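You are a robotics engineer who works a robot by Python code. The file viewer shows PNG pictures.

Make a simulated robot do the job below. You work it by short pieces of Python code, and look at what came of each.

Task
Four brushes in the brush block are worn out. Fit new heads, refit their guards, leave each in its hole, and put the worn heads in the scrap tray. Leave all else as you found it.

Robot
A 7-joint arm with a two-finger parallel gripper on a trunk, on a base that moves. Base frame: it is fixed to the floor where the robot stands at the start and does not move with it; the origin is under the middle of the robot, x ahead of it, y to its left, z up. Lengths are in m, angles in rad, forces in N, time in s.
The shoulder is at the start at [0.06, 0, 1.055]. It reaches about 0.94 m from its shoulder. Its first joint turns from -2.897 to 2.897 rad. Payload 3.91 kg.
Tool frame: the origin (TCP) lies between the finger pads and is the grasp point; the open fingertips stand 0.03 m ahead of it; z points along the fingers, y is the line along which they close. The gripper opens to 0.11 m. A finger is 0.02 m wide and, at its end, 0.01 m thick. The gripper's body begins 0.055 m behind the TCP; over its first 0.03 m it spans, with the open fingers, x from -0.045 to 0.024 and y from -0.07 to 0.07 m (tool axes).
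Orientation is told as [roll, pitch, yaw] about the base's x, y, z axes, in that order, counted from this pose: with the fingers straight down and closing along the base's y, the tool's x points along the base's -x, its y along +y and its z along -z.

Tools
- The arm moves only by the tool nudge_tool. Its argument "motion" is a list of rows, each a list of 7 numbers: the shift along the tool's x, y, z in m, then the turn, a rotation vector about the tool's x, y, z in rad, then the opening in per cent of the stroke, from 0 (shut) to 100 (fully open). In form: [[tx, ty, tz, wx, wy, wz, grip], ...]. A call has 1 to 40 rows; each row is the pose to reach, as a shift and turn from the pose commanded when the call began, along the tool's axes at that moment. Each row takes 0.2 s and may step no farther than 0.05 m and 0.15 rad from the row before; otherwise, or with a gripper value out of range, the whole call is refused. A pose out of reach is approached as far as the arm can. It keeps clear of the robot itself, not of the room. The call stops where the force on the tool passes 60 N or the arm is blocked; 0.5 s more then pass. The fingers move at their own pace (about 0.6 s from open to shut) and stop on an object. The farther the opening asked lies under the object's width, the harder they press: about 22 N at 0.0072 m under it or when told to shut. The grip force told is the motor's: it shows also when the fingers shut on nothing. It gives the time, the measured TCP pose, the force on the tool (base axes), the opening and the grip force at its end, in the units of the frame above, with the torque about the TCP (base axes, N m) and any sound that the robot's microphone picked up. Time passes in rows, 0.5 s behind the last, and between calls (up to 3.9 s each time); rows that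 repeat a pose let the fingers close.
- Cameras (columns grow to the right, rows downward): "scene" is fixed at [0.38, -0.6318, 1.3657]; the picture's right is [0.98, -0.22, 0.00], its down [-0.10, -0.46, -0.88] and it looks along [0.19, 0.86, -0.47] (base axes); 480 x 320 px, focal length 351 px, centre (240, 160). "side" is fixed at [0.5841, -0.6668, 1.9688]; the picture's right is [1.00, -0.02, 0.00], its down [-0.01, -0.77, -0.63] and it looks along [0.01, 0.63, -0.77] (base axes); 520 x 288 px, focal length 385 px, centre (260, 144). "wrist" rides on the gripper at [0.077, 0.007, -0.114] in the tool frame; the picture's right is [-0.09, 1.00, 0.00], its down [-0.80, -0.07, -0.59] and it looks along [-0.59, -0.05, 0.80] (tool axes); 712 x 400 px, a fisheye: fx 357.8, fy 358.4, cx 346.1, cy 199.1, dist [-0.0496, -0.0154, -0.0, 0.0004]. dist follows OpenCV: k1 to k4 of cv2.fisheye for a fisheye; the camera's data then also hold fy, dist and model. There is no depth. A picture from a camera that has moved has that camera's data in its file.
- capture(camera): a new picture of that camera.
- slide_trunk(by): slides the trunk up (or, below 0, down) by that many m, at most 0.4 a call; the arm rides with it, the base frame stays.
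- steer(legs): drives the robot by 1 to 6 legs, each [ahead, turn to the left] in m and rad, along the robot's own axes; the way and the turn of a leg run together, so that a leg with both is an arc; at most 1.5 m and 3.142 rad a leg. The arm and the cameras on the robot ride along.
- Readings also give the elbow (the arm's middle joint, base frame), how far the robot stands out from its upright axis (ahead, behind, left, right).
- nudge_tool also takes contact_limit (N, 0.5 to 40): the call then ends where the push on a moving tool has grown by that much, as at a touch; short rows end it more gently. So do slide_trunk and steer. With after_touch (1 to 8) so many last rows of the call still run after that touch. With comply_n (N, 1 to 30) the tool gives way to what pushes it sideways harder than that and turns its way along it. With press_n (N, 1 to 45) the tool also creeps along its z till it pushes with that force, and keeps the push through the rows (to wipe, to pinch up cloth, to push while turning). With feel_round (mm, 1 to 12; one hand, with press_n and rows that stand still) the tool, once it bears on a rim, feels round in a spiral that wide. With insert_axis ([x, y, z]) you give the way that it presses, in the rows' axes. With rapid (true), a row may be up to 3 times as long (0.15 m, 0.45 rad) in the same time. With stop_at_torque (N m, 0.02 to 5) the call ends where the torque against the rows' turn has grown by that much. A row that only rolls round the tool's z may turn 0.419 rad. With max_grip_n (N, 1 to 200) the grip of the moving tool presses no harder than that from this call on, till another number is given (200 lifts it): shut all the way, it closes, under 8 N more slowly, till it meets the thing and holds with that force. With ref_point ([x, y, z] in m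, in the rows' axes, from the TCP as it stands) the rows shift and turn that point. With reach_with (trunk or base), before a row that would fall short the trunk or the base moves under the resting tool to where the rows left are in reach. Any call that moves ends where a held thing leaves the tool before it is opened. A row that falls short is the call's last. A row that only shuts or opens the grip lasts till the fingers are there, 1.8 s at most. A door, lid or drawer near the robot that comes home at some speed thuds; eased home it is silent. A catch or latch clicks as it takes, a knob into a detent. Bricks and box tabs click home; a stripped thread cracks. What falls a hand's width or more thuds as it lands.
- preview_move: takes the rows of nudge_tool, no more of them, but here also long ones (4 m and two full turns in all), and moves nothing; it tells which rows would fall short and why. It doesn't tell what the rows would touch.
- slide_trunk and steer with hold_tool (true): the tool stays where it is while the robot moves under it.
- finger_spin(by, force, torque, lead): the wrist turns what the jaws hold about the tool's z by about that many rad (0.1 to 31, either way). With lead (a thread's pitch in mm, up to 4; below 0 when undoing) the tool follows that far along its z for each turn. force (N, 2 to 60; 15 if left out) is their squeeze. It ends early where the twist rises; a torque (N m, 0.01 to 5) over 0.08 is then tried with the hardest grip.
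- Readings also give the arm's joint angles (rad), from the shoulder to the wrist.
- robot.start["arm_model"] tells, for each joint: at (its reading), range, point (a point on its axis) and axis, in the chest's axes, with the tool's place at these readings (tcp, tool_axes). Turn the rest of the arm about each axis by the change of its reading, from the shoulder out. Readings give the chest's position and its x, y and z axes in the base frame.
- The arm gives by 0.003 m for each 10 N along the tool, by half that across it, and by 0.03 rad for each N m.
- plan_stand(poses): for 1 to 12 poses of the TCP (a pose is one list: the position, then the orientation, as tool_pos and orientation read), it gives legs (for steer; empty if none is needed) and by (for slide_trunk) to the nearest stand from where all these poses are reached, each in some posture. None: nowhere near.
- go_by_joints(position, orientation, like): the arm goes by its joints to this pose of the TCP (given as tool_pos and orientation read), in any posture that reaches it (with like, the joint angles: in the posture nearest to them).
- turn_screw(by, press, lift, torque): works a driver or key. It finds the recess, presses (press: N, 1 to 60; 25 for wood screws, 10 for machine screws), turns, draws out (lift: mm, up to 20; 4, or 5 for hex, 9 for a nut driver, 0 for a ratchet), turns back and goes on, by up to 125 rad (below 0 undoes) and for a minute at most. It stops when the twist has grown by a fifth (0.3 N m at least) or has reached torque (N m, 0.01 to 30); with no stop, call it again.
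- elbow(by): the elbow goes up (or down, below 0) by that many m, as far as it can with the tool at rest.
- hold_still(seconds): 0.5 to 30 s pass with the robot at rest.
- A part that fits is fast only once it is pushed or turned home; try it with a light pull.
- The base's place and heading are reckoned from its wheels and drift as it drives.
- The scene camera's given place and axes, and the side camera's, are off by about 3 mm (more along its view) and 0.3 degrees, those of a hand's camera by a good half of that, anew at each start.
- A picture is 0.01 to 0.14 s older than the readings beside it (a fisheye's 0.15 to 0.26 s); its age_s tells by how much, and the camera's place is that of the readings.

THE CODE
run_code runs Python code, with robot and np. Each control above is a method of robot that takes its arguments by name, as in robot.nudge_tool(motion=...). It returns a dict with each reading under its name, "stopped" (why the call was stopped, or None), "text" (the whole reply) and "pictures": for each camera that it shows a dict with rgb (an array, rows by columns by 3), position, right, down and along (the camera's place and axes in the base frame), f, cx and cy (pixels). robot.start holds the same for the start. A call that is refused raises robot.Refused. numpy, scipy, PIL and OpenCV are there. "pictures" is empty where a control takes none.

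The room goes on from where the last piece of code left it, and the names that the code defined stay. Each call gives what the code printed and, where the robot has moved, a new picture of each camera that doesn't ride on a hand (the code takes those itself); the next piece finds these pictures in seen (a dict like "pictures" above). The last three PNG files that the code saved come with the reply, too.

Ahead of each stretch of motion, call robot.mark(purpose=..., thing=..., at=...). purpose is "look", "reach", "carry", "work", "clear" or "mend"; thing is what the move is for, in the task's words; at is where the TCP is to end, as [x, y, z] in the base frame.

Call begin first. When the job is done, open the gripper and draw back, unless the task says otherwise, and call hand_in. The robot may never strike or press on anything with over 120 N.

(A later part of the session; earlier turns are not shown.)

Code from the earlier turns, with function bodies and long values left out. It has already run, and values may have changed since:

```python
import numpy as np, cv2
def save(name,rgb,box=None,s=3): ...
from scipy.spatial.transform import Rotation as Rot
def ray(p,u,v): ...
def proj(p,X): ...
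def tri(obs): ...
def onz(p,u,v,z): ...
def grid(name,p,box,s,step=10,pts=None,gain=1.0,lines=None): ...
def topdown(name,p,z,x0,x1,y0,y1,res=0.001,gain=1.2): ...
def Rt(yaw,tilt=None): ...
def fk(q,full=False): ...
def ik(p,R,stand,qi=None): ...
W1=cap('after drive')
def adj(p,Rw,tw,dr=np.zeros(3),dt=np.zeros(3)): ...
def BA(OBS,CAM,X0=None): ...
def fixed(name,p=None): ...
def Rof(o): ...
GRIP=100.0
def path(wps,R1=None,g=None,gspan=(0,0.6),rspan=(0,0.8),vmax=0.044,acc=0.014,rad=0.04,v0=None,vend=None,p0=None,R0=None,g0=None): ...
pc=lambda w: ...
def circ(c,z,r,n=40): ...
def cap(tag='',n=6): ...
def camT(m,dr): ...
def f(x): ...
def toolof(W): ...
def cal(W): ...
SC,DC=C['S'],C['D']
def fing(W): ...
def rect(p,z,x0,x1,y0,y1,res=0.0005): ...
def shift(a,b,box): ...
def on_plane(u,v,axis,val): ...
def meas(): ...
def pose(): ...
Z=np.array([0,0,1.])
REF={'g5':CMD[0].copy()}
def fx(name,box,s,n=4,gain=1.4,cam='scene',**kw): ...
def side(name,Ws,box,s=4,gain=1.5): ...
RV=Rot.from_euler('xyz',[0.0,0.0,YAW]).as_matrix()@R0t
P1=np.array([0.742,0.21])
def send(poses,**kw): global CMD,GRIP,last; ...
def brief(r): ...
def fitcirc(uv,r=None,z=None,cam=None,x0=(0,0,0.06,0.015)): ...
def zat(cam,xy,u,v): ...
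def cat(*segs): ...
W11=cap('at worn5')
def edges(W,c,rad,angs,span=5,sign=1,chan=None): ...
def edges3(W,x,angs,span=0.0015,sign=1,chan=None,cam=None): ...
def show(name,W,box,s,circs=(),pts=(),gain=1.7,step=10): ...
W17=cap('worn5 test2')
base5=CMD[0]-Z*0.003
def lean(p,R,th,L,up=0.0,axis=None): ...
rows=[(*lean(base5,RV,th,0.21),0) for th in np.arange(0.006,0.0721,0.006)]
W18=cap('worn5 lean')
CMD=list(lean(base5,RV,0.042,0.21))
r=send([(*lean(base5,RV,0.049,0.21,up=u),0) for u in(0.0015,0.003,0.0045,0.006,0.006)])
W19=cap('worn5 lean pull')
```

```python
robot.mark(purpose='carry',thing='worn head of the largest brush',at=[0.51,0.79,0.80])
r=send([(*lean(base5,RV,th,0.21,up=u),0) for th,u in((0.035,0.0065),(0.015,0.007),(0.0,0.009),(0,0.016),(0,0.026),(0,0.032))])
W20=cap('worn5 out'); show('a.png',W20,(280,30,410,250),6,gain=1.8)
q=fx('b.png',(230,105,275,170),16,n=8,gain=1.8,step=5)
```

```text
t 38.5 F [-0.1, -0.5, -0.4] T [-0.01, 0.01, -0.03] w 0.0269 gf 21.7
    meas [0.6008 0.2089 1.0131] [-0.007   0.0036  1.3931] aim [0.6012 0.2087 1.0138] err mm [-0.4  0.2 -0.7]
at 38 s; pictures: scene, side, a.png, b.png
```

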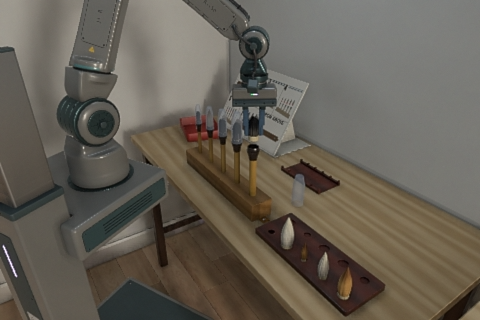

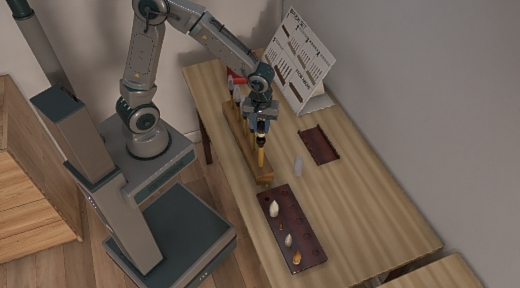

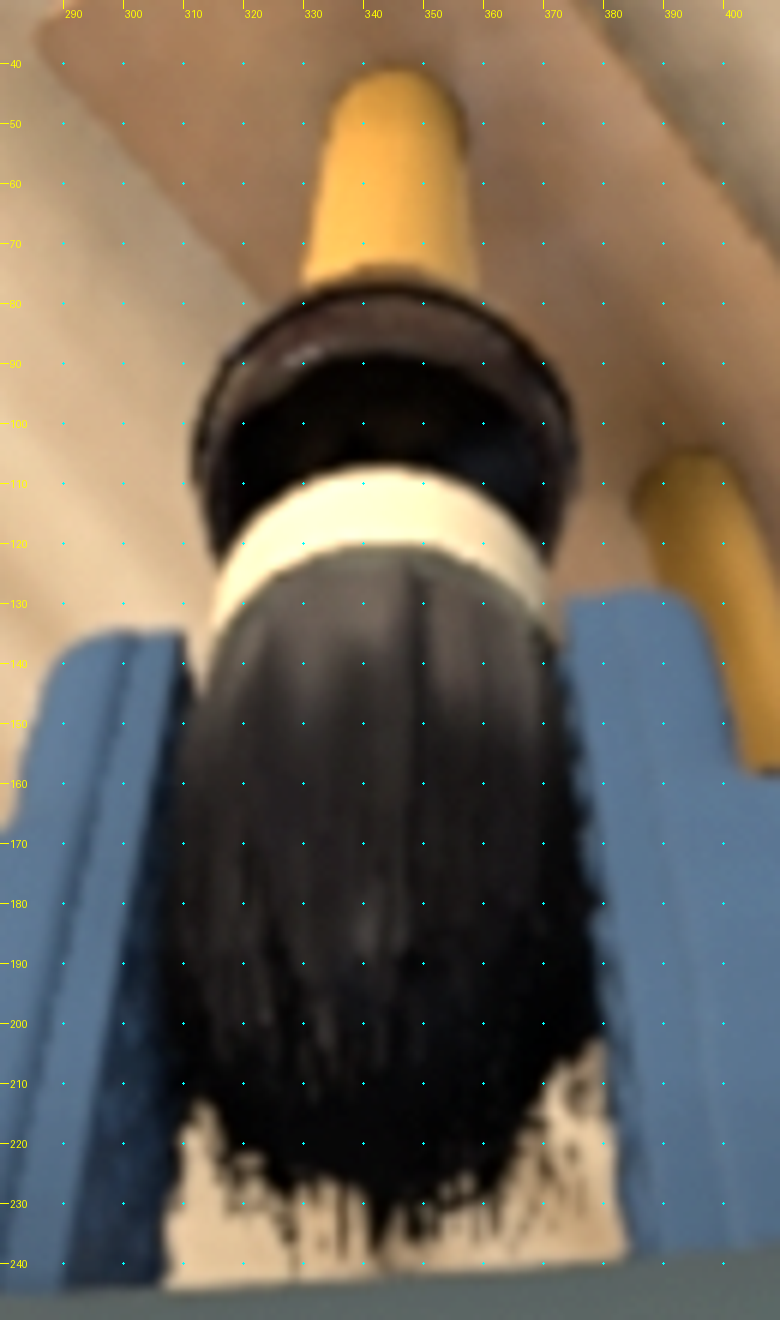

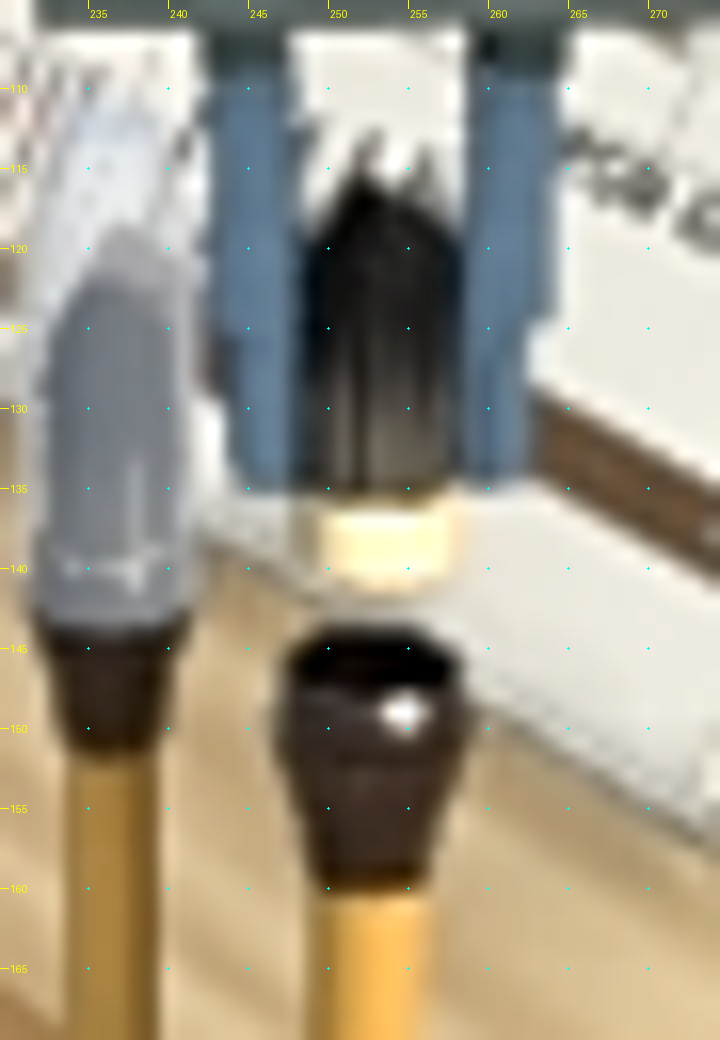

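```python
c1=cal(W1)
for nme,uv in dict(nl=(398,149.5),nr=(346.5,206),fl=(470,204)).items(): print(nme,[onz(c1,*uv,z).round(3) for z in(0.765,0.775)])
print('floor fl',onz(c1,462,195.5,0.733).round(3),'outer base nl',onz(c1,396,139,0.731).round(3))
for nme,uv in dict(nl=(227.5,78.5),nr=(258.3,76.3),fl=(225,53.5),fr=(254.3,51.7)).items(): print(nme,onz(DC,*uv,0.771).round(3))
print(tri([(c1,346.5,206),(DC,258.3,76.3)]),tri([(c1,398,149.5),(SC,187.7,133.8)]))
zs=meas()[0][2]
x,_=fitcirc([(343,76.5),(311.3,105),(375.8,106),(320,85.5),(367,86)],z=zs-0.9312); e=edges3(W20,x,np.r_[np.arange(-105,-30,7.5),np.arange(35,106,7.5)]); x,res=fitcirc(e,z=zs-0.9312); print('shoulder',x.round(5),res)
xs,_=fitcirc([(343,88),(325,94),(361,94),(317,104),(369.5,104)],z=zs-0.942); print('socket',xs.round(5),_)
xr,_=fitcirc([(343,107),(325,113),(361,112.5),(315.5,128),(370.5,128)],z=0.049); e3=edges3(W20,xr,np.arange(-70,71,10),sign=-1,span=0.001); xr,res=fitcirc(e3,z=0.049); print('root',xr.round(5),res)
show('a.png',W20,(295,65,395,150),11,[x,xs,xr],np.r_[e,e3],gain=2.5)
```

```text
nl [array([0.449, 0.715, 0.765]), array([0.446, 0.71 , 0.775])]
nr [array([0.59 , 0.736, 0.765]), array([0.584, 0.73 , 0.775])]
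fl [array([0.425, 0.899, 0.765]), array([0.422, 0.891, 0.775])]
floor fl [0.432 0.897 0.733] outer base nl [0.447 0.714 0.731]
nl [0.444 0.707 0.771]
nr [0.587 0.724 0.771]
fl [0.42  0.891 0.771]
fr [0.564 0.908 0.771]
(array([0.58785941, 0.73397997, 0.76505293]), [array([ 0. , -1.2]), array([ 0.3, -0.4])]) (array([0.44701983, 0.71221074, 0.76994809]), [array([ 0.1, -0.1]), array([ 0.1, -0. ])])
shoulder [8.700e-04 2.000e-05 8.148e-02 1.894e-02] [-0.25 -0.28  0.26  0.15  0.11 -0.08 -0.02  0.08  0.02  0.06 -0.04  0.02
 -0.03 -0.23 -0.02  0.15 -0.2   0.09  0.01  0.23]
socket [ 0.00077 -0.00034  0.07068  0.01587] [ 0.04  0.02 -0.09 -0.03  0.05]
root [-0.00058 -0.00018  0.049    0.01424] [-0.13  0.07  0.05  0.05  0.    0.01 -0.14  0.11  0.15 -0.17 -0.04 -0.04
 -0.    0.03  0.05]
at 38 s; pictures: a.png
```

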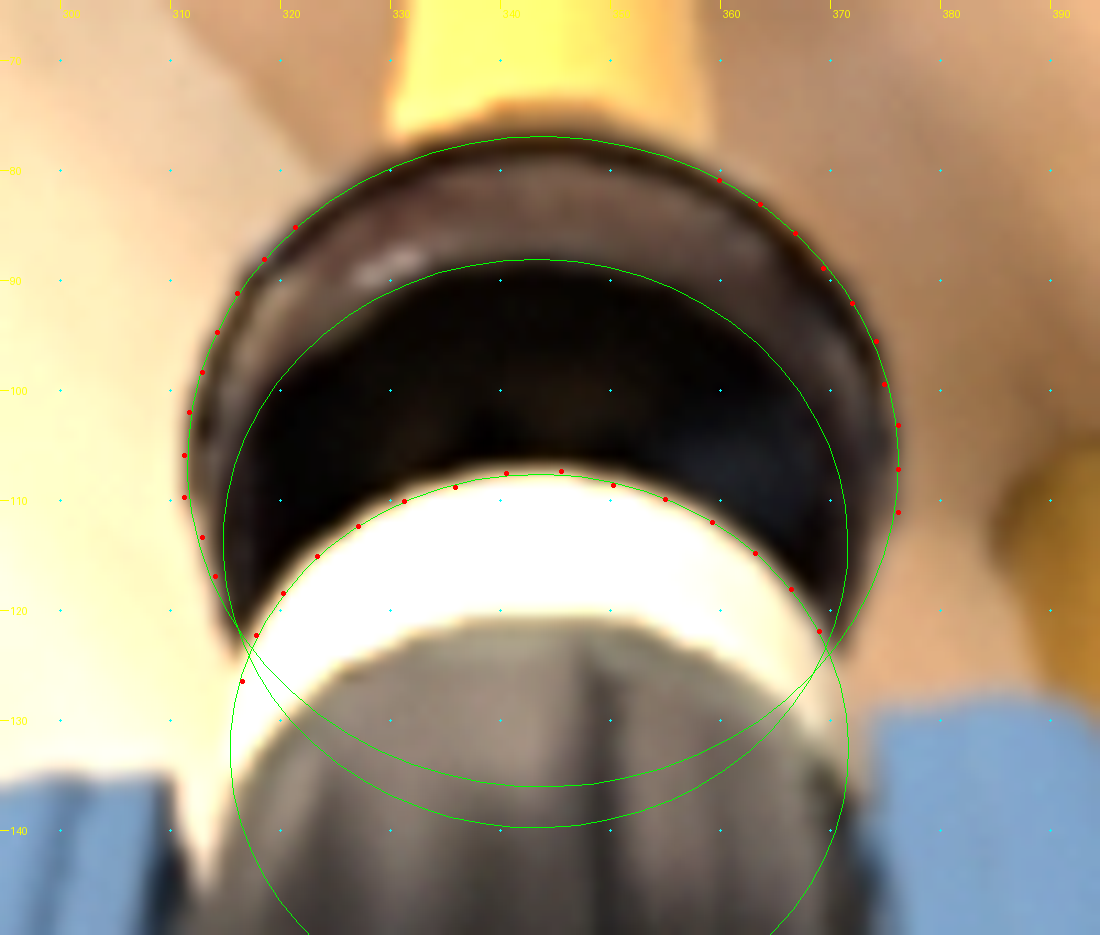

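```python
TRC=np.array([0.504,0.81,0.733]); TU=np.array([-0.131,0.991,0]); TV=np.array([0.991,0.131,0])
def scrap_pose(lane,along,zroot,r,tilt=0.62):
    R=Rot.from_rotvec(TV*tilt).as_matrix()@Rt(1.70)
    root=TRC+TV*lane+TU*along+Z*(r*np.sin(tilt)+0.004)
    return root-R[:,2]*zroot,R
ps,Rs=scrap_pose(0.027,0.058,0.049,0.0142); print(ps,Rs[:,2])
REF['f5']=(CMD[0].copy(),W20)
p0=CMD[0].copy()
rows=path([[*p0[:2],1.105],[0.555,0.66,1.04],ps],Rs,rad=[0.035,0.15],rspan=(0.2,0.85),v0=0.015)
def prev(poses):
    p0,R0=CMD
    return robot.preview_move(motion=[[*map(float,R0.T@(np.array(p)-p0)),*map(float,Rot.from_matrix(R0.T@R).as_rotvec()),float(g)] for p,R,g in poses])['text']
print(len(rows),prev(rows))
for q in rows: print(q[0].round(3),end=' ')
```

```text
[0.52688885 0.84279911 0.78513743] [-0.0761194   0.57583455 -0.81401499]
22 every row is in reach
[0.601 0.209 1.028] [0.601 0.209 1.057] [0.6   0.218 1.096] [0.596 0.26  1.098] [0.592 0.302 1.092] [0.587 0.344 1.085] [0.583 0.387 1.079] [0.579 0.429 1.073] [0.574 0.471 1.067] [0.57  0.514 1.061] [0.566 0.555 1.053] [0.561 0.596 1.039] [0.557 0.634 1.021] [0.552 0.67  0.998] [0.548 0.703 0.97 ] [0.544 0.732 0.939] [0.54  0.757 0.904] [0.536 0.782 0.87 ] [0.532 0.807 0.835] [0.529 0.827 0.807] [0.527 0.839 0.791] [0.527 0.843 0.785]
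at 38 s; pictures: scene, side
```

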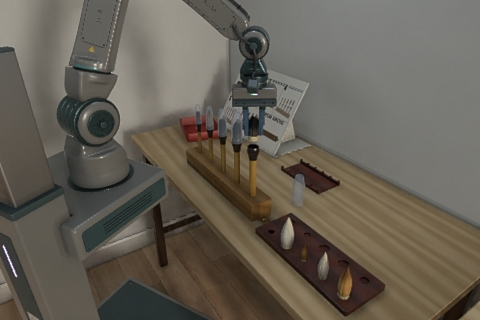

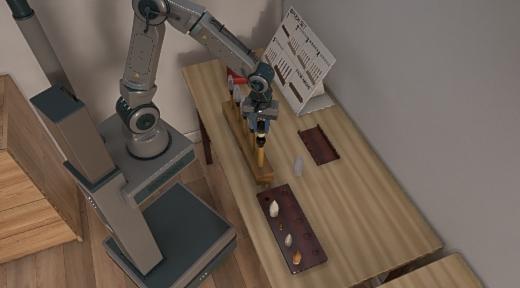

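```python
B={1:np.array([0.4782,0.5015]),2:np.array([0.509,0.428]),3:np.array([0.5398,0.354]),4:np.array([0.570,0.280]),5:np.array([0.601,0.208])}
HD={5:np.array([0.6496,0.0204]),1:np.array([0.6741,-0.0363]),3:np.array([0.6972,-0.0938]),4:np.array([0.7213,-0.1505])}
OB={'b1':[B[1],0.970,0.011],'b2':[B[2],0.986,0.013],'b3':[B[3],1.002,0.015],'b4':[B[4],1.019,0.017],'b5':[B[5],0.943,0.019],
    'n5':[HD[5],0.841,0.017],'n1':[HD[1],0.804,0.008],'n3':[HD[3],0.824,0.012],'n4':[HD[4],0.83,0.015],'park':[P1,0.835,0.019]}
def box(x,y,z,st=0.008):
    g=[np.linspace(a,b,max(2,int(np.ceil((b-a)/st))+1)) for a,b in(x,y,z)]; return np.stack(np.meshgrid(*g),-1).reshape(-1,3)
def cloud(w,held=None):
    P=[box((-0.011,0.011),(w/2,w/2+0.017),(-0.055,0.03)),box((-0.011,0.011),(-w/2-0.017,-w/2),(-0.055,0.03)),box((-0.045,0.024),(-0.07,0.07),(-0.11,-0.055)),
       box((-0.033,0.033),(-0.033,0.033),(-0.24,-0.11),0.016),box((0.06,0.108),(-0.012,0.026),(-0.145,-0.105)),box((0.03,0.07),(0,0.012),(-0.135,-0.12))]
    if held: P.append(box((-held[0],held[0]),(-held[0],held[0]),(0,held[1])))
    return np.concatenate(P)
cb=np.array([0.7605,0.5104,0.732]); ct=np.array([0.8937,0.565,1.0]); cu=np.array([-0.385,0.923,0]); cv_=(ct-cb)-((ct-cb)@cu)*cu; cl=np.linalg.norm(cv_); cv_/=cl; cn=np.cross(cu,cv_)
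def clear(rows,w,held=None,skip=()):
    P0=cloud(w,held); best={}; prevp,prevR=CMD
    for i,(p,R,g) in enumerate(rows):
        for pp in((prevp+p)/2,p):
            P=P0@R.T+pp
            for k,(c,top,r) in OB.items():
                if k in skip: continue
                dh=np.maximum(np.hypot(P[:,0]-c[0],P[:,1]-c[1])-r,0); dz=np.maximum(P[:,2]-top,0); d=np.hypot(dh,dz).min()
                if d<best.get(k,(9,))[0]: best[k]=(round(float(d),3),i)
            q=P-cb; a=q@cu; b=q@cv_; d=np.sqrt((a-np.clip(a,0,0.42))**2+(b-np.clip(b,0,cl))**2+(q@cn)**2).min()
            if d<best.get('card',(9,))[0]: best['card']=(round(float(d),3),i)
        prevp=p
    return {k:v for k,v in best.items() if v[0]<0.04}
c=clear(rows,0.027,(0.015,0.05)); print(c)
assert all(v[0]>=0.012 for v in c.values())
send(rows)
W21=cap('worn5 in tray'); save('w.png',W21['rgb'],s=2)
```

```text
{'b3': (0.032, 6), 'b4': (0.022, 4), 'b5': (0.028, 0)}
t 43.2 F [-0.6, -2.5, 9.4] T [0.05, 0.02, 0.05] w 0.0269 gf 21.9
    meas [0.5291 0.8406 0.7888] [-0.006  -0.6213  1.7031] aim [0.5269 0.8428 0.7851] err mm [ 2.2 -2.2  3.7]
at 43 s; pictures: scene, side, w.png
```

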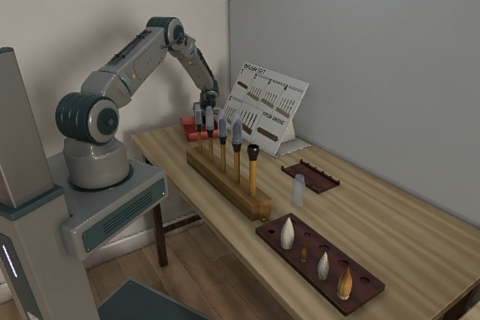

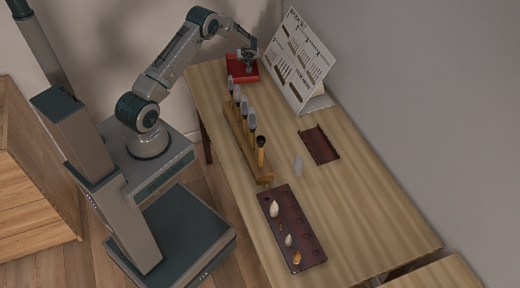

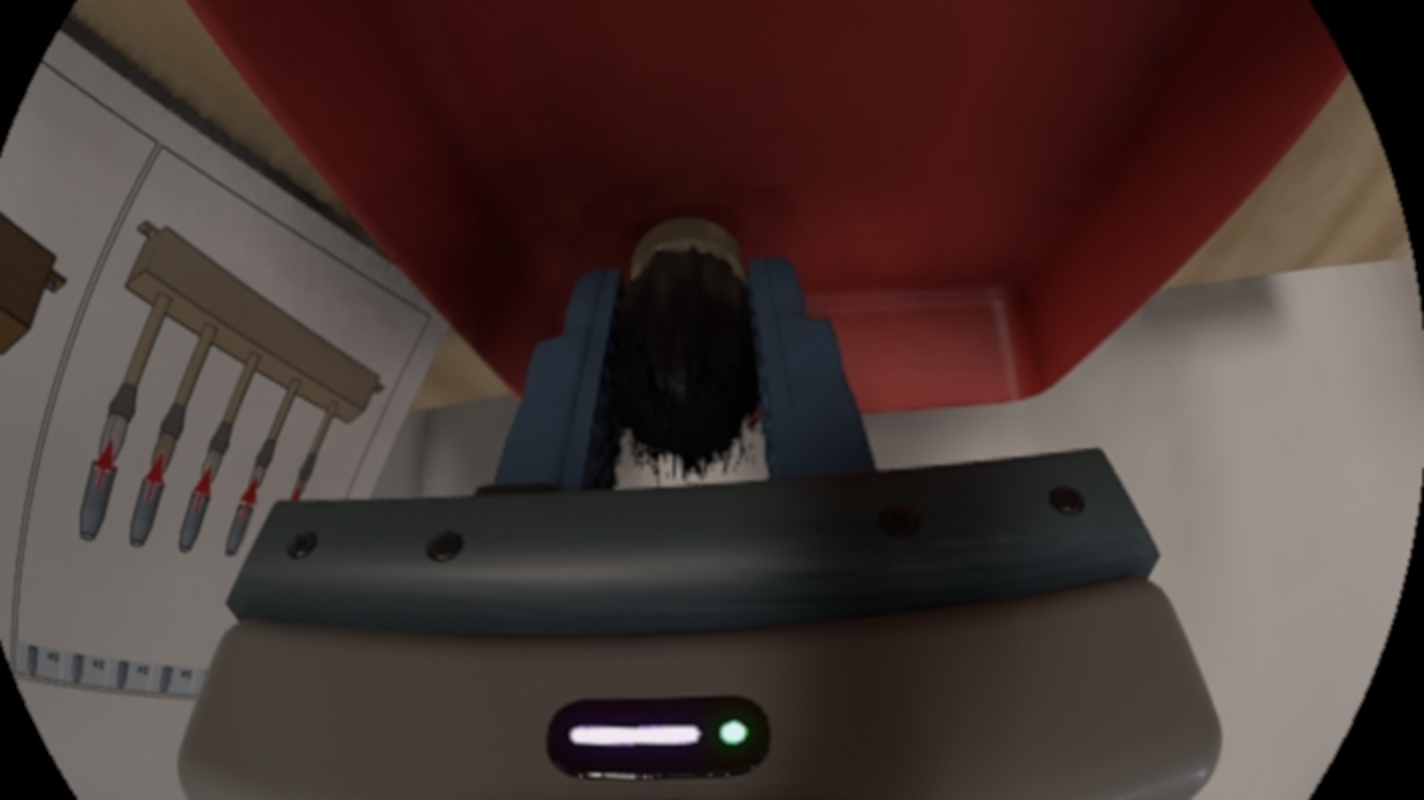

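```python
TRC[2]=0.742
robot.mark(purpose='clear',thing='worn head of the largest brush',at=list(CMD[0]+Z*0.004))
p0=CMD[0]+Z*0.005; g=pc(0.046)
rows=[(p0,Rs,0),(p0,Rs,g),(p0,Rs,g)]
gp=np.array([*HD[5],0.793])
r2=path([p0-Rs[:,2]*0.06+Z*0.04,[0.565,0.58,1.085],[0.625,0.17,1.085],[*HD[5],0.97],gp],RV,g=pc(0.058),g0=g,gspan=(0.25,0),rad=[0.04,0.12,0.1,0.06],rspan=(0.08,0.6),p0=p0,R0=Rs,vend=0.006,vmax=0.048)
print(len(rows+r2),clear(rows+r2,0.058,skip=('n5',)),prev(rows+r2))
```

```text
31 {'b4': (0.035, 19), 'n1': (0.032, 28)} every row is in reach
at 43 s; pictures: scene, side
```

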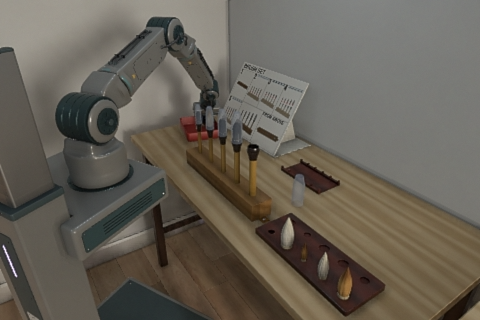

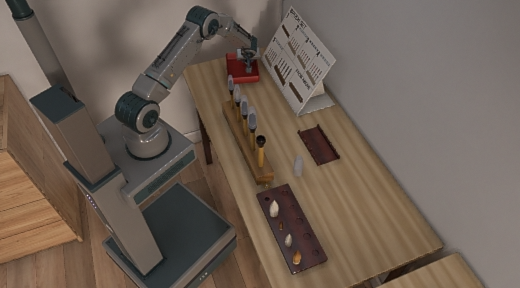

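```python
send(rows[:2])
Wt=cap('worn5 released',n=2)
robot.mark(purpose='reach',thing='new head for the largest brush',at=list(gp))
send(r2)
W22=cap('at new5'); show('a.png',W22,(260,60,430,250),6,gain=1.4)
save('b.png',Wt['rgb'],s=1.5)
```

```text
t 44.0 F [-0.1, 0.2, 0.6] T [0.0, 0.02, -0.01] w 0.0461 gf 0.1
    meas [0.5288 0.8412 0.7875] [-1.5000e-03 -6.1740e-01  1.6984e+00] aim [0.5269 0.8428 0.7901] err mm [ 1.9 -1.6 -2.6]
t 50.0 F [-0.6, -0.3, 0.2] T [0.01, -0.03, 0.01] w 0.0579 gf 0.2
    meas [0.6498 0.0189 0.7926] [-5.9000e-03 -3.0000e-04  1.3884e+00] aim [0.6496 0.0204 0.793 ] err mm [ 0.2 -1.5 -0.4]
at 50 s; pictures: scene, side, a.png, b.png
```

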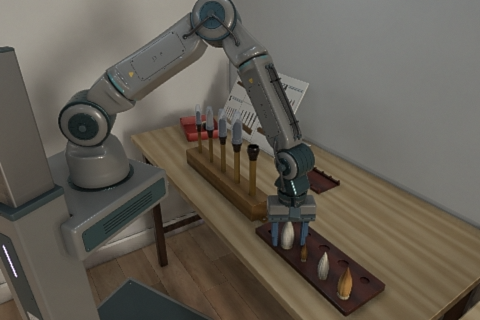

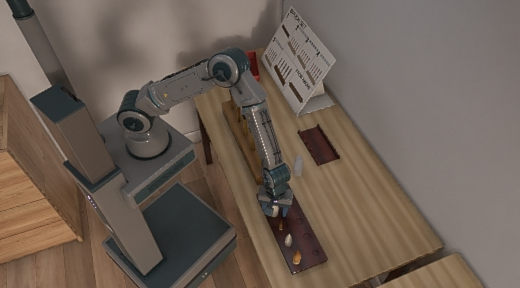

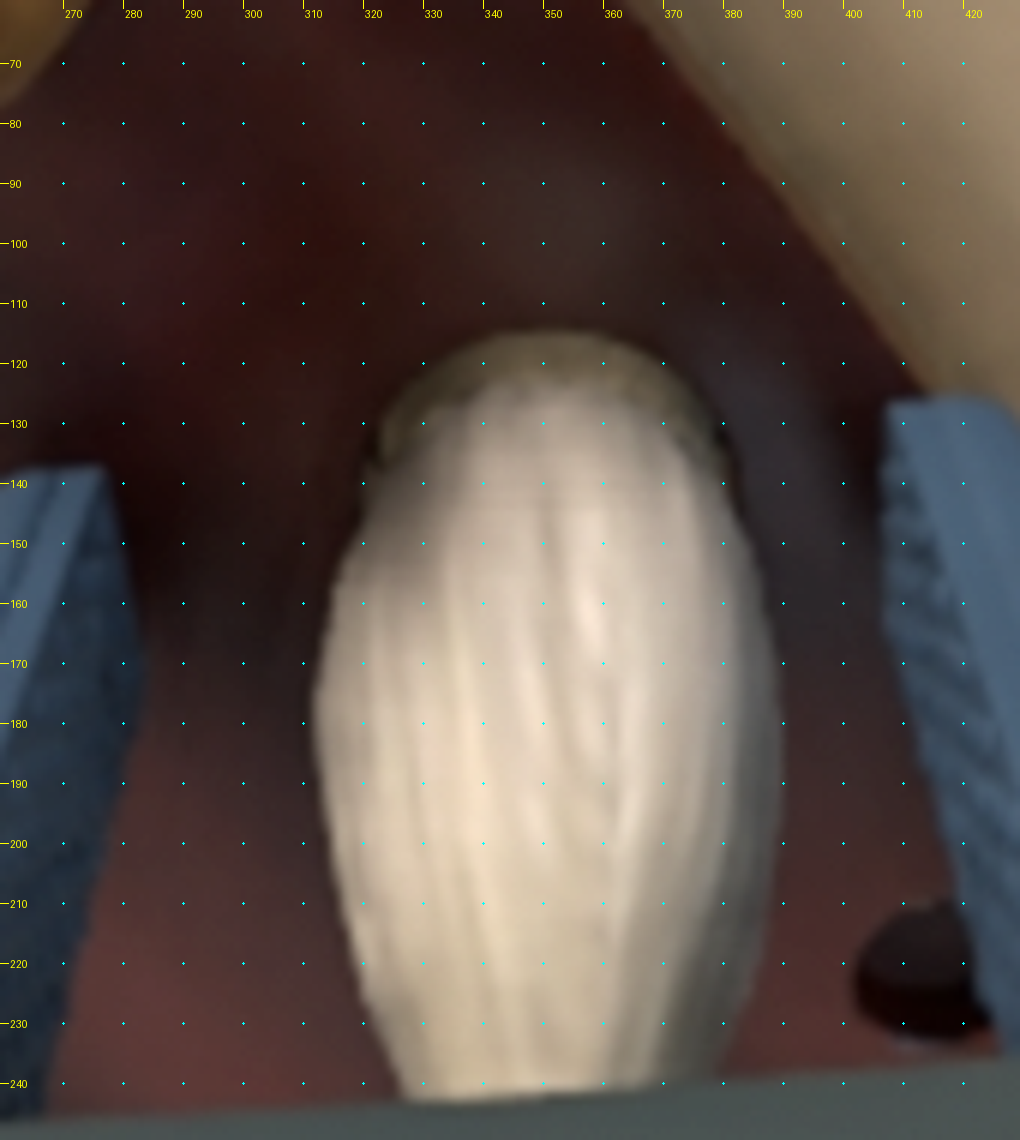

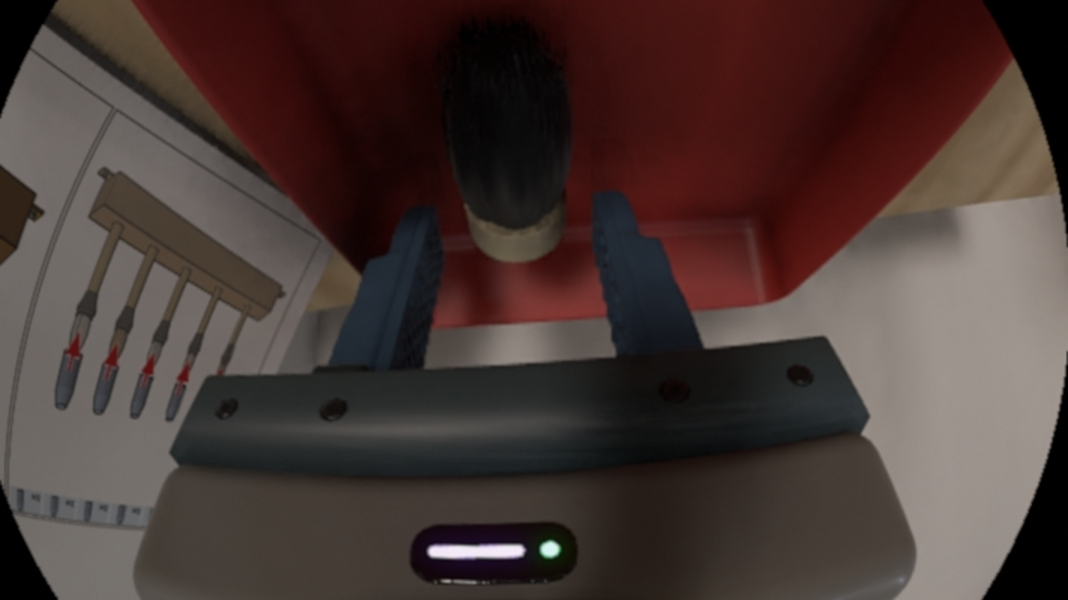

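```python
zt=meas()[0][2]-0.7495
x,_=fitcirc([(351,114.5),(322,133),(381,133),(333,119.5),(370,119.5)],z=zt); e=edges3(W22,x,np.arange(-75,76,10),sign=-1,span=0.001); x,res=fitcirc(e,z=zt); print(x.round(5),res)
print('belly',on_plane(311.5,179,0,x[0]),on_plane(389.8,184,0,x[0]))
show('a.png',W22,(300,100,400,190),10,[x],e,gain=2.2)
```

```text
[-0.00293  0.00322  0.04317  0.01494] [ 0.34 -0.5   0.1   0.22 -0.16  0.04  0.02 -0.08 -0.2   0.04  0.09  0.17
  0.08  0.01 -0.09 -0.09]
belly [-0.00293342 -0.01390073  0.01240731] [-0.00293342  0.01848081  0.00447816]
at 50 s; pictures: a.png
```

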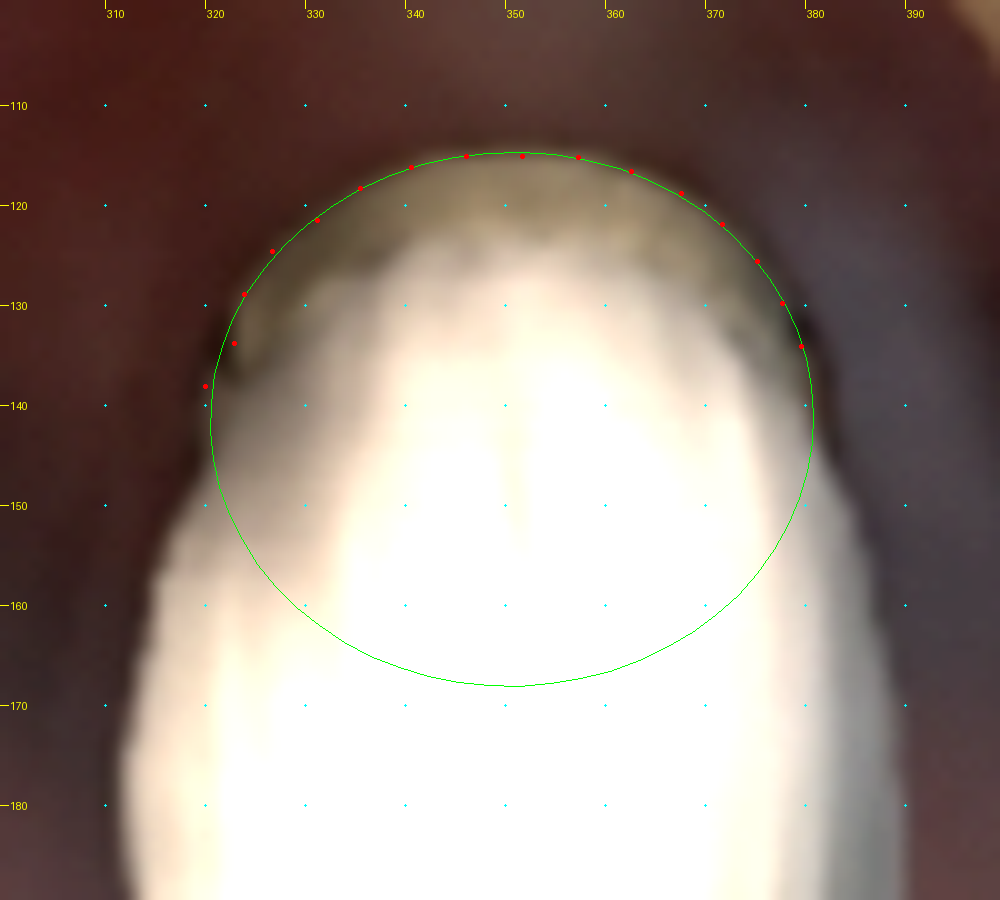

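```python
p0=CMD[0]+RV@np.array([-0.003,0.0027,0])
send([(p0,RV,GRIP),(p0,RV,0),(p0,RV,0)],max_grip_n=16)
W23=cap('new5 gripped'); side('a.png',[W22,W23],(280,90,410,250),5,1.4)
```

```text
t 51.6 F [0.3, 0.1, 0.7] T [0.0, 0.03, 0.01] w 0.0303 gf 14.4
    mean force: [-0.13, -0.32, 0.21]
    meas [0.6486 0.0225 0.7926] [-4.9000e-03  1.3000e-03  1.3882e+00] aim [0.6475 0.0238 0.793 ] err mm [ 1.1 -1.3 -0.4]
at 52 s; pictures: scene, side, a.png
```

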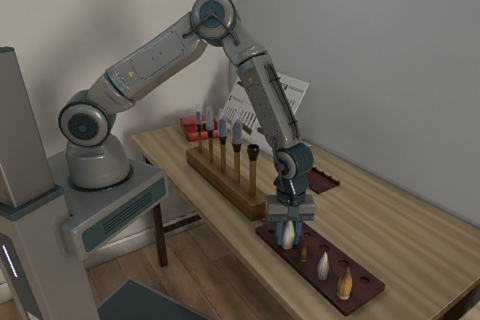

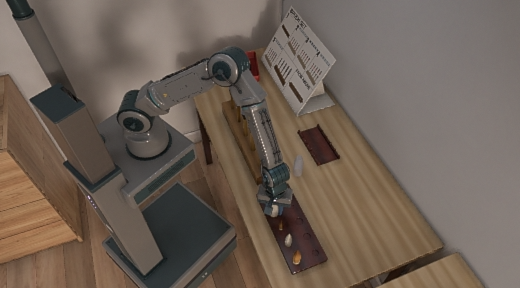

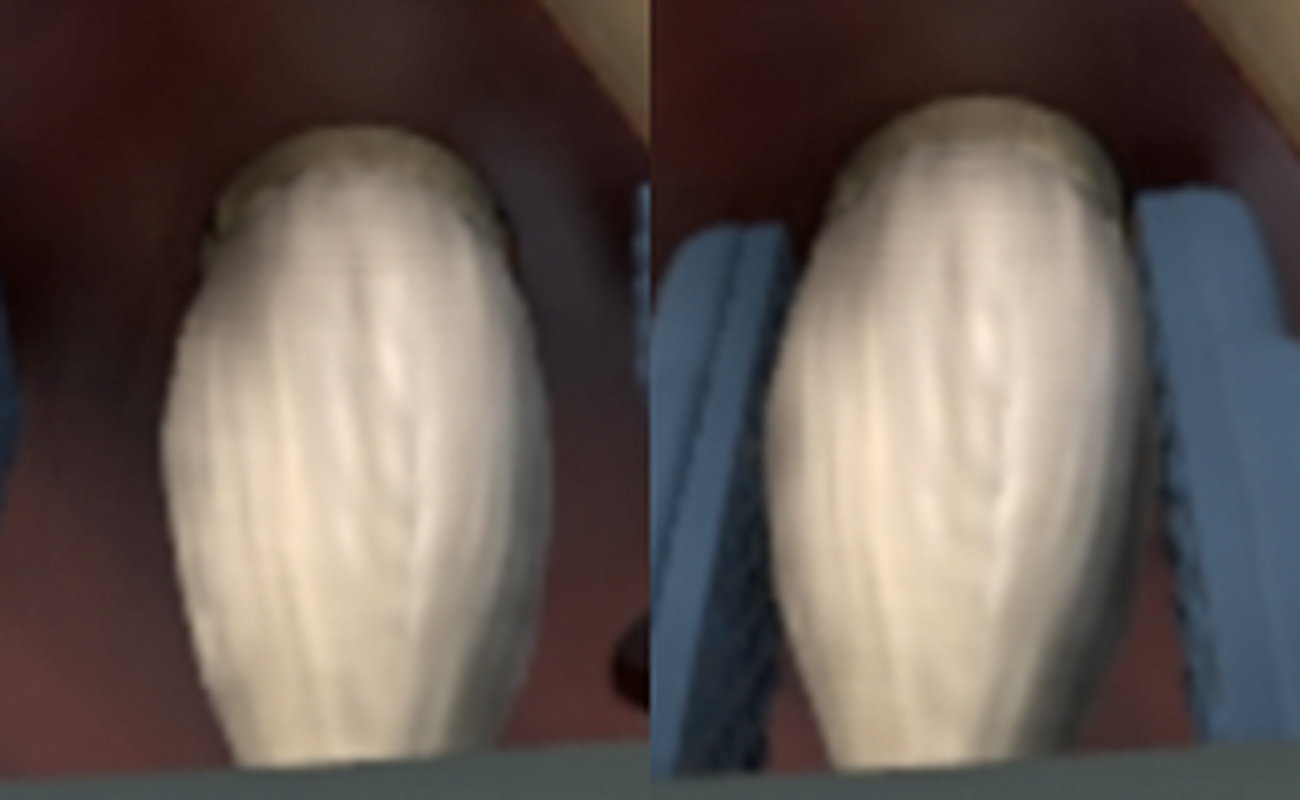

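```python
del OB['n5']
hv=np.array([0.6012,0.2087,1.012]); p0=CMD[0].copy()
robot.mark(purpose='carry',thing='new head for the largest brush',at=[0.6012,0.2087,0.986])
rows=path([[*p0[:2],0.90],[0.625,0.11,1.045],[*hv[:2],1.045],hv],RV,rad=[0.07,0.07,0.025],v0=0.006,vend=0.005,acc=0.012)
c=clear(rows,0.03,(0.015,0.06)); print(len(rows),c); assert all(v[0]>=0.008 for v in c.values())
send(rows)
W24=cap('new5 hover'); show('a.png',W24,(280,30,410,250),6,gain=1.5)
q=fx('b.png',(230,105,275,170),16,n=8,gain=1.5,step=5)
```

```text
13 {'b4': (0.038, 12), 'b5': (0.009, 12), 'n1': (0.036, 2)}
t 54.7 F [-0.7, 0.1, -1.0] T [-0.02, 0.0, 0.02] w 0.0303 gf 14.0
    meas [0.6019 0.2095 1.0113] [-8.200e-03  8.000e-04  1.388e+00] aim [0.6012 0.2087 1.012 ] err mm [ 0.7  0.8 -0.7]
at 55 s; pictures: scene, side, a.png, b.png
```

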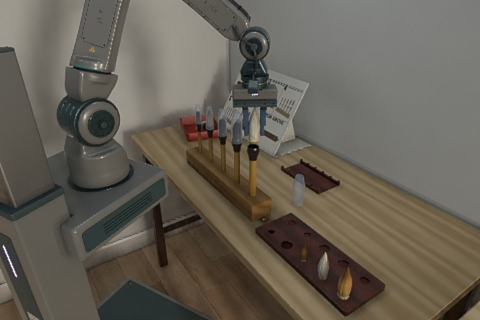

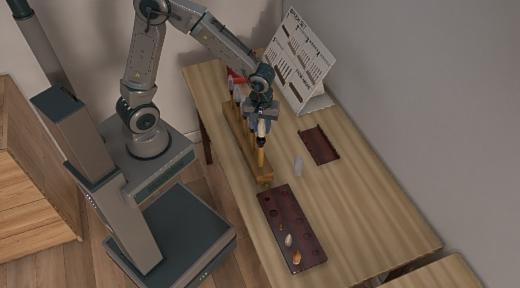

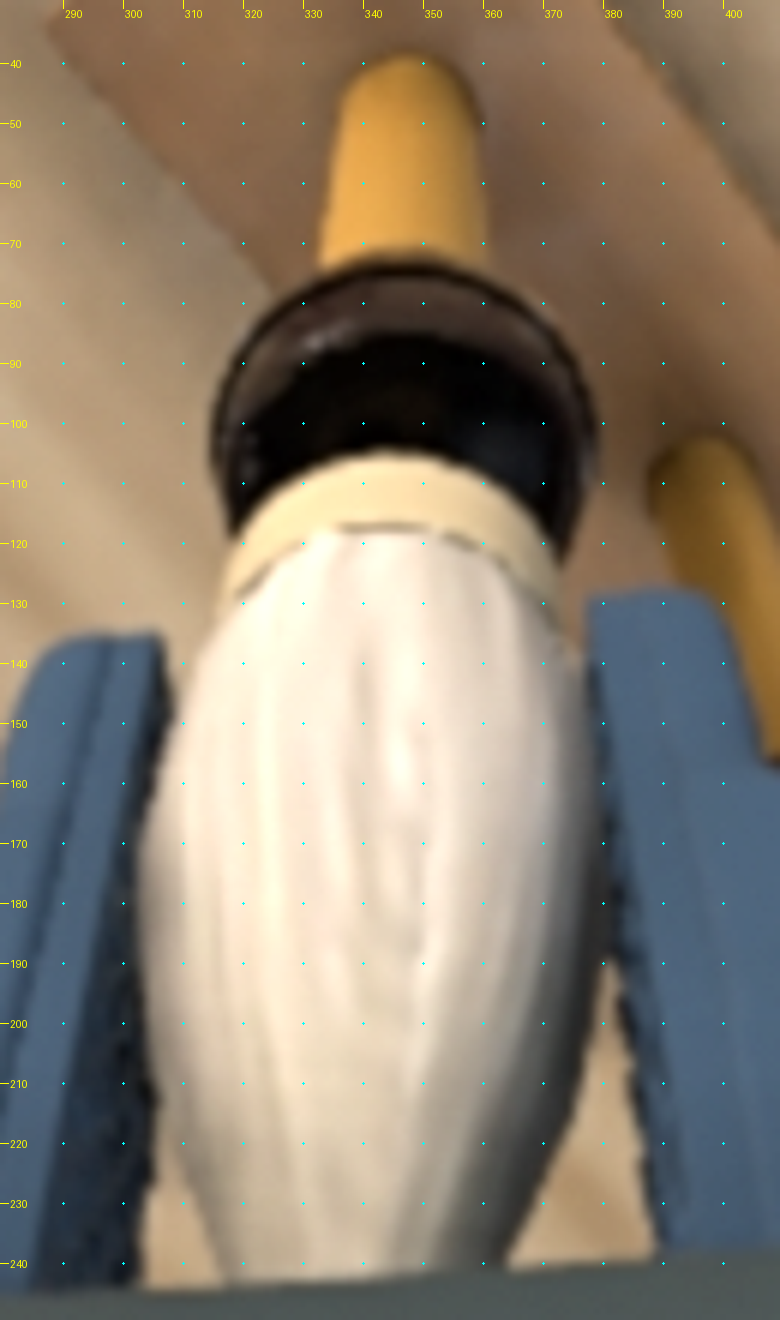

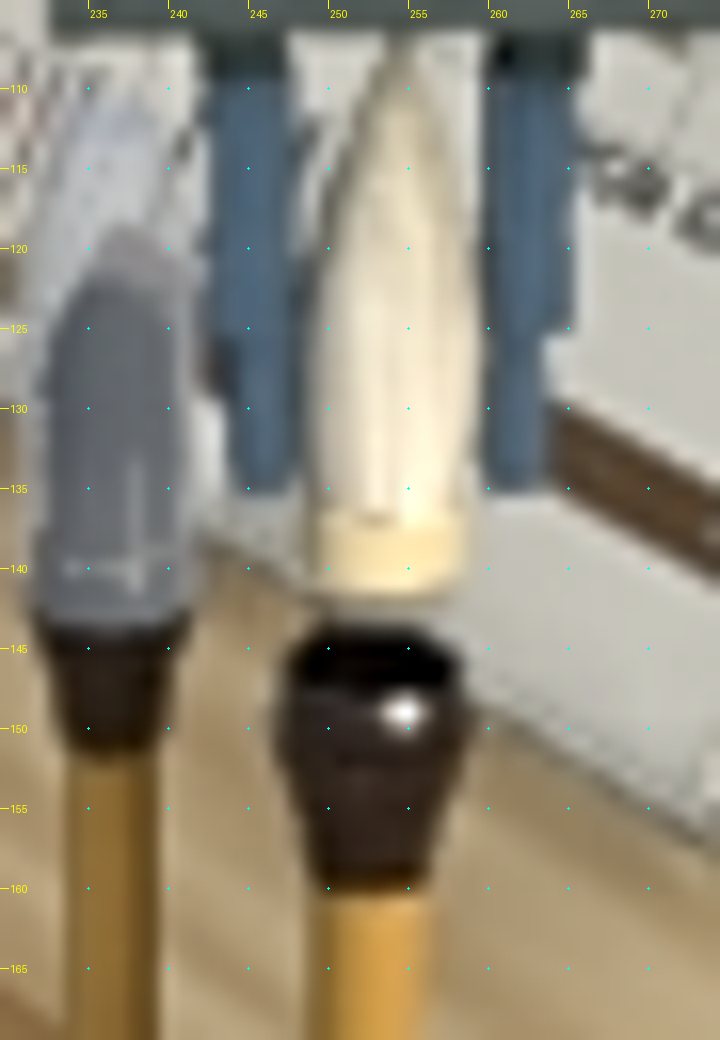

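```python
ANG=np.r_[np.arange(-105,-30,7.5),np.arange(35,106,7.5)]
def refit(W,x0,angs,sign,z,r=None,span=0.0015,it=2,chan=None):
    x=np.array(x0,float); x[2]=z
    for _ in range(it):
        e=edges3(W,x,angs,span=span,sign=sign,chan=chan); x,res=fitcirc(e,z=z,r=r,x0=x)
        k=np.abs(res)<max(0.25,2.5*np.median(np.abs(res))); x,res=fitcirc(e[k],z=z,r=r,x0=x); span=min(span,0.001)
    return x,e[k],np.abs(res).mean()
pm,Rm=meas()
x,_=fitcirc([(346.5,73),(314.3,102),(379,102)],z=pm[2]-0.9312); xf,e,res=refit(W24,x,ANG,1,pm[2]-0.9312); print('shoulder',xf.round(5),res)
x,_=fitcirc([(345,104.5),(317,124),(373,124)],z=0.05); xr,e3,res=refit(W24,x,np.arange(-70,71,10),-1,0.0505); print('root',xr.round(5),res)
d=Rm@xf[:3]-Rm@xr[:3]; print('shift',d.round(4))
show('a.png',W24,(300,65,395,150),11,[xf,xr],np.r_[e,e3],gain=1.5)
```

```text
shoulder [0.00325 0.00188 0.0811  0.01859] 0.076875
root [-0.00025  0.00054  0.0505   0.01451] 0.07733333333333334
shift [-0.0017 -0.0033 -0.0306]
at 55 s; pictures: a.png
```

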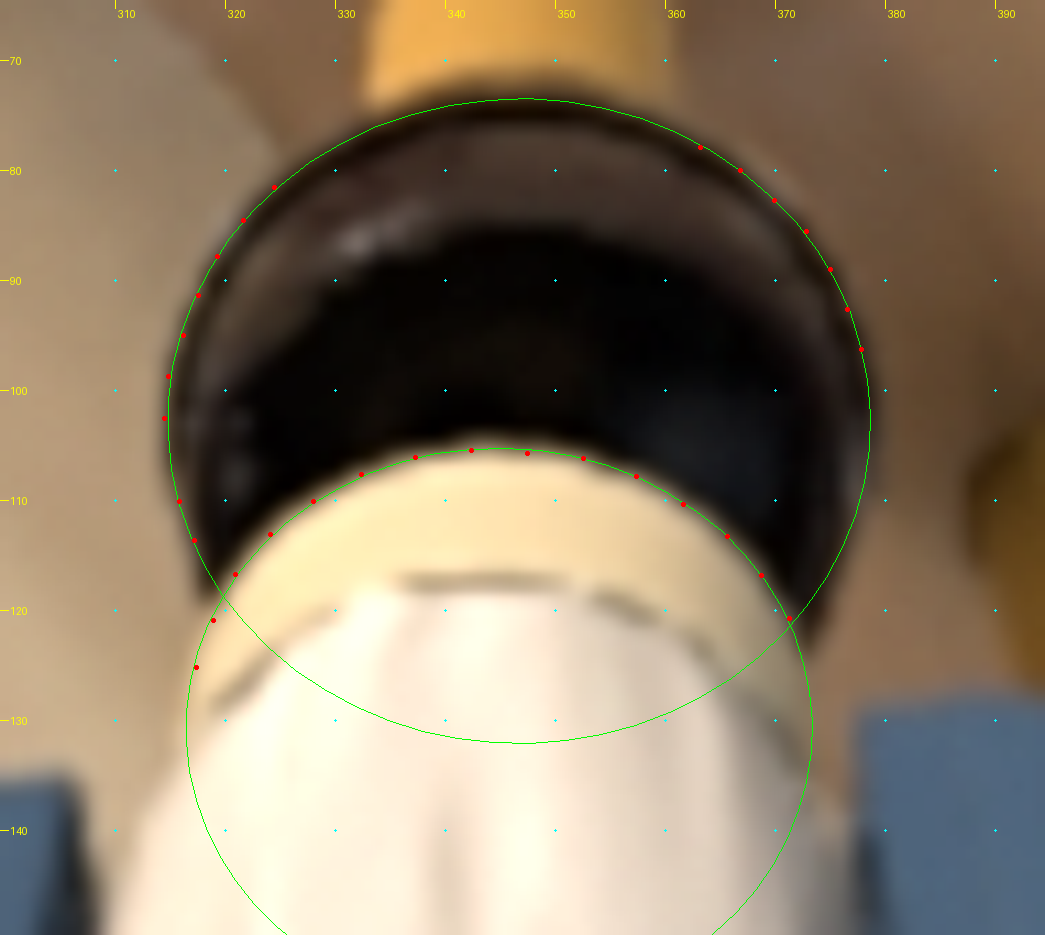

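```python
p1=CMD[0]+np.array([-0.0016,-0.0029,-0.0165]); p0=CMD[0].copy()
send([(p0+(p1-p0)*np.array([f,f,h]),RV,0) for f,h in((0.6,0.3),(1,0.75),(1,1))])
W25=cap('new5 near'); pm,Rm=meas()
xf,e,res=refit(W25,[0.0005,0,0,0.0188],ANG[1:-1],1,pm[2]-0.9312,span=0.002); print('shoulder',xf.round(5),res)
xr,e3,res=refit(W25,xr,np.arange(-70,71,10),-1,0.0505); print('root',xr.round(5),res)
d=Rm@xf[:3]-Rm@xr[:3]; print('shift',d.round(4))
show('a.png',W25,(300,75,395,160),11,[xf,xr],np.r_[e,e3],gain=1.5)
q=fx('b.png',(235,120,270,165),20,n=8,gain=1.5,step=5)
```

```text
t 55.8 F [-0.4, -0.6, 1.0] T [-0.02, 0.0, 0.01] w 0.0303 gf 13.8
    meas [0.5992 0.2063 0.9965] [-6.000e-03  1.200e-03  1.387e+00] aim [0.5996 0.2058 0.9955] err mm [-0.4  0.5  1. ]
shoulder [-0.00163 -0.00011  0.06525  0.01874] 0.07705882352941178
root [-0.0004   0.00048  0.0505   0.01465] 0.04000000000000001
shift [ 0.0009  0.0011 -0.0147]
at 56 s; pictures: scene, side, a.png, b.png
```

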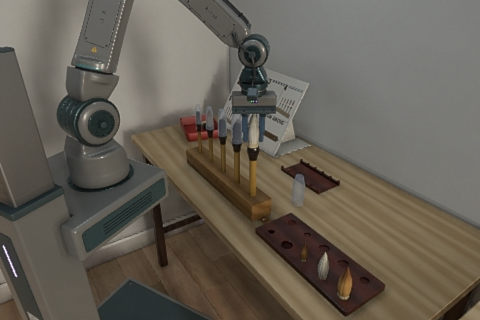

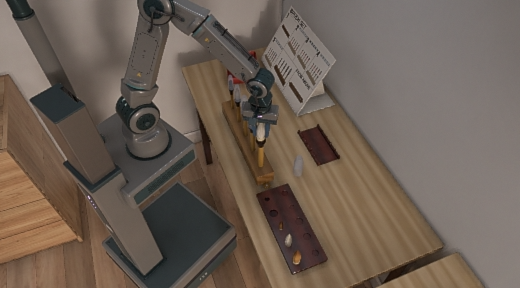

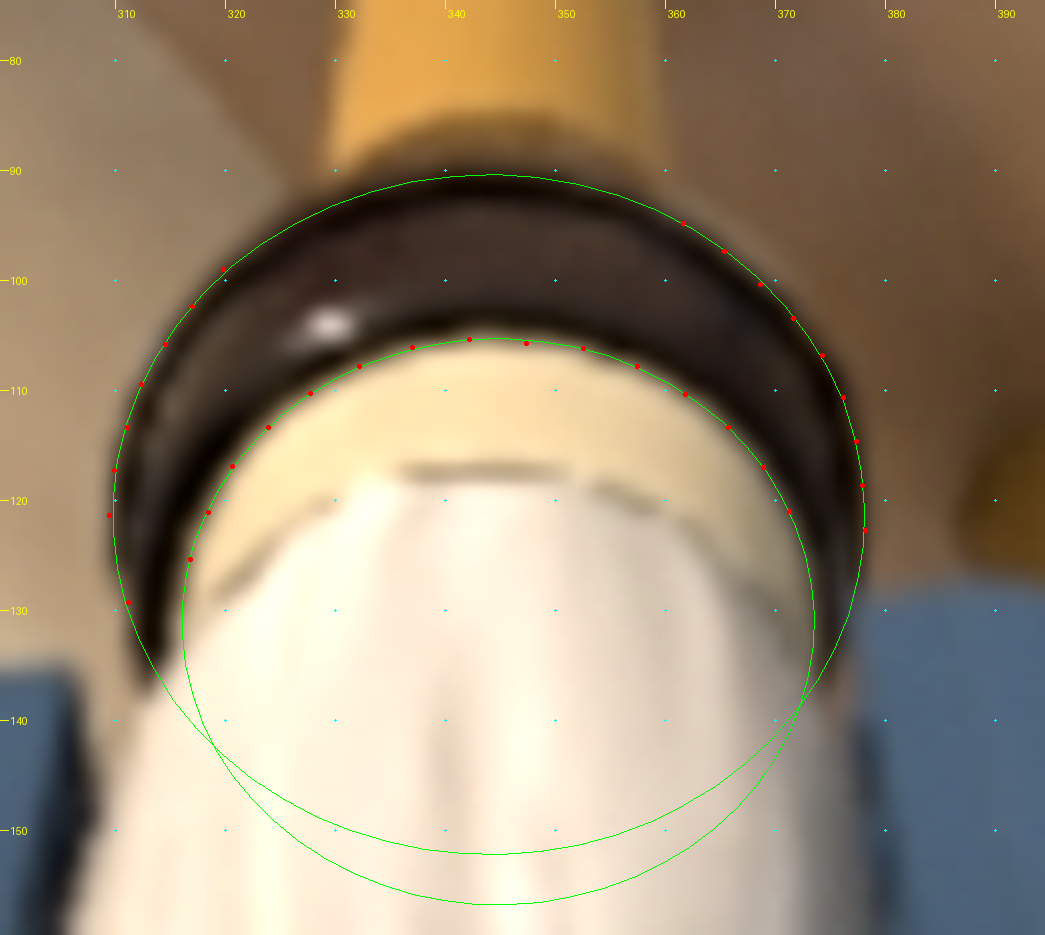

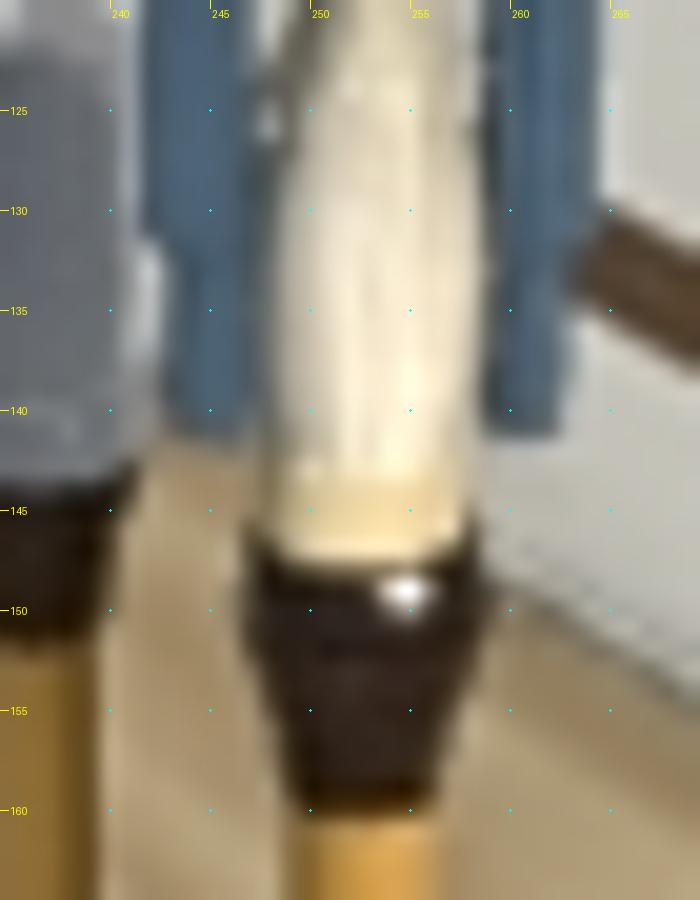

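```python
robot.mark(purpose='work',thing='new head for the largest brush',at=[0.6,0.206,0.979])
p0=CMD[0]+np.array([0.0006,0.0004,0])
r=send([(p0-Z*d,RV,0) for d in(0.001,0.004,0.008,0.012,0.015,0.018,0.021)],contact_limit=5)
W26=cap('new5 in'); side('a.png',[W11,W25,W26],(295,70,395,200),5,1.5)
q=fx('b.png',(235,120,270,165),20,n=8,gain=1.5,step=5)
```

```text
t 57.6 F [1.0, 0.4, 1.0] T [0.04, -0.17, -0.03] w 0.0303 gf 14.4
    heard: snap | stopped in row 7: the force on the tool changed by as much as was asked; the commanded pose now lies on the row's line, as far along as the tool got
    meas [0.6009 0.2058 0.9816] [-1.0600e-02 -1.1000e-03  1.3873e+00] aim [0.6002 0.2062 0.9745] err mm [ 0.7 -0.4  7.1]
at 58 s; pictures: scene, side, a.png, b.png
```

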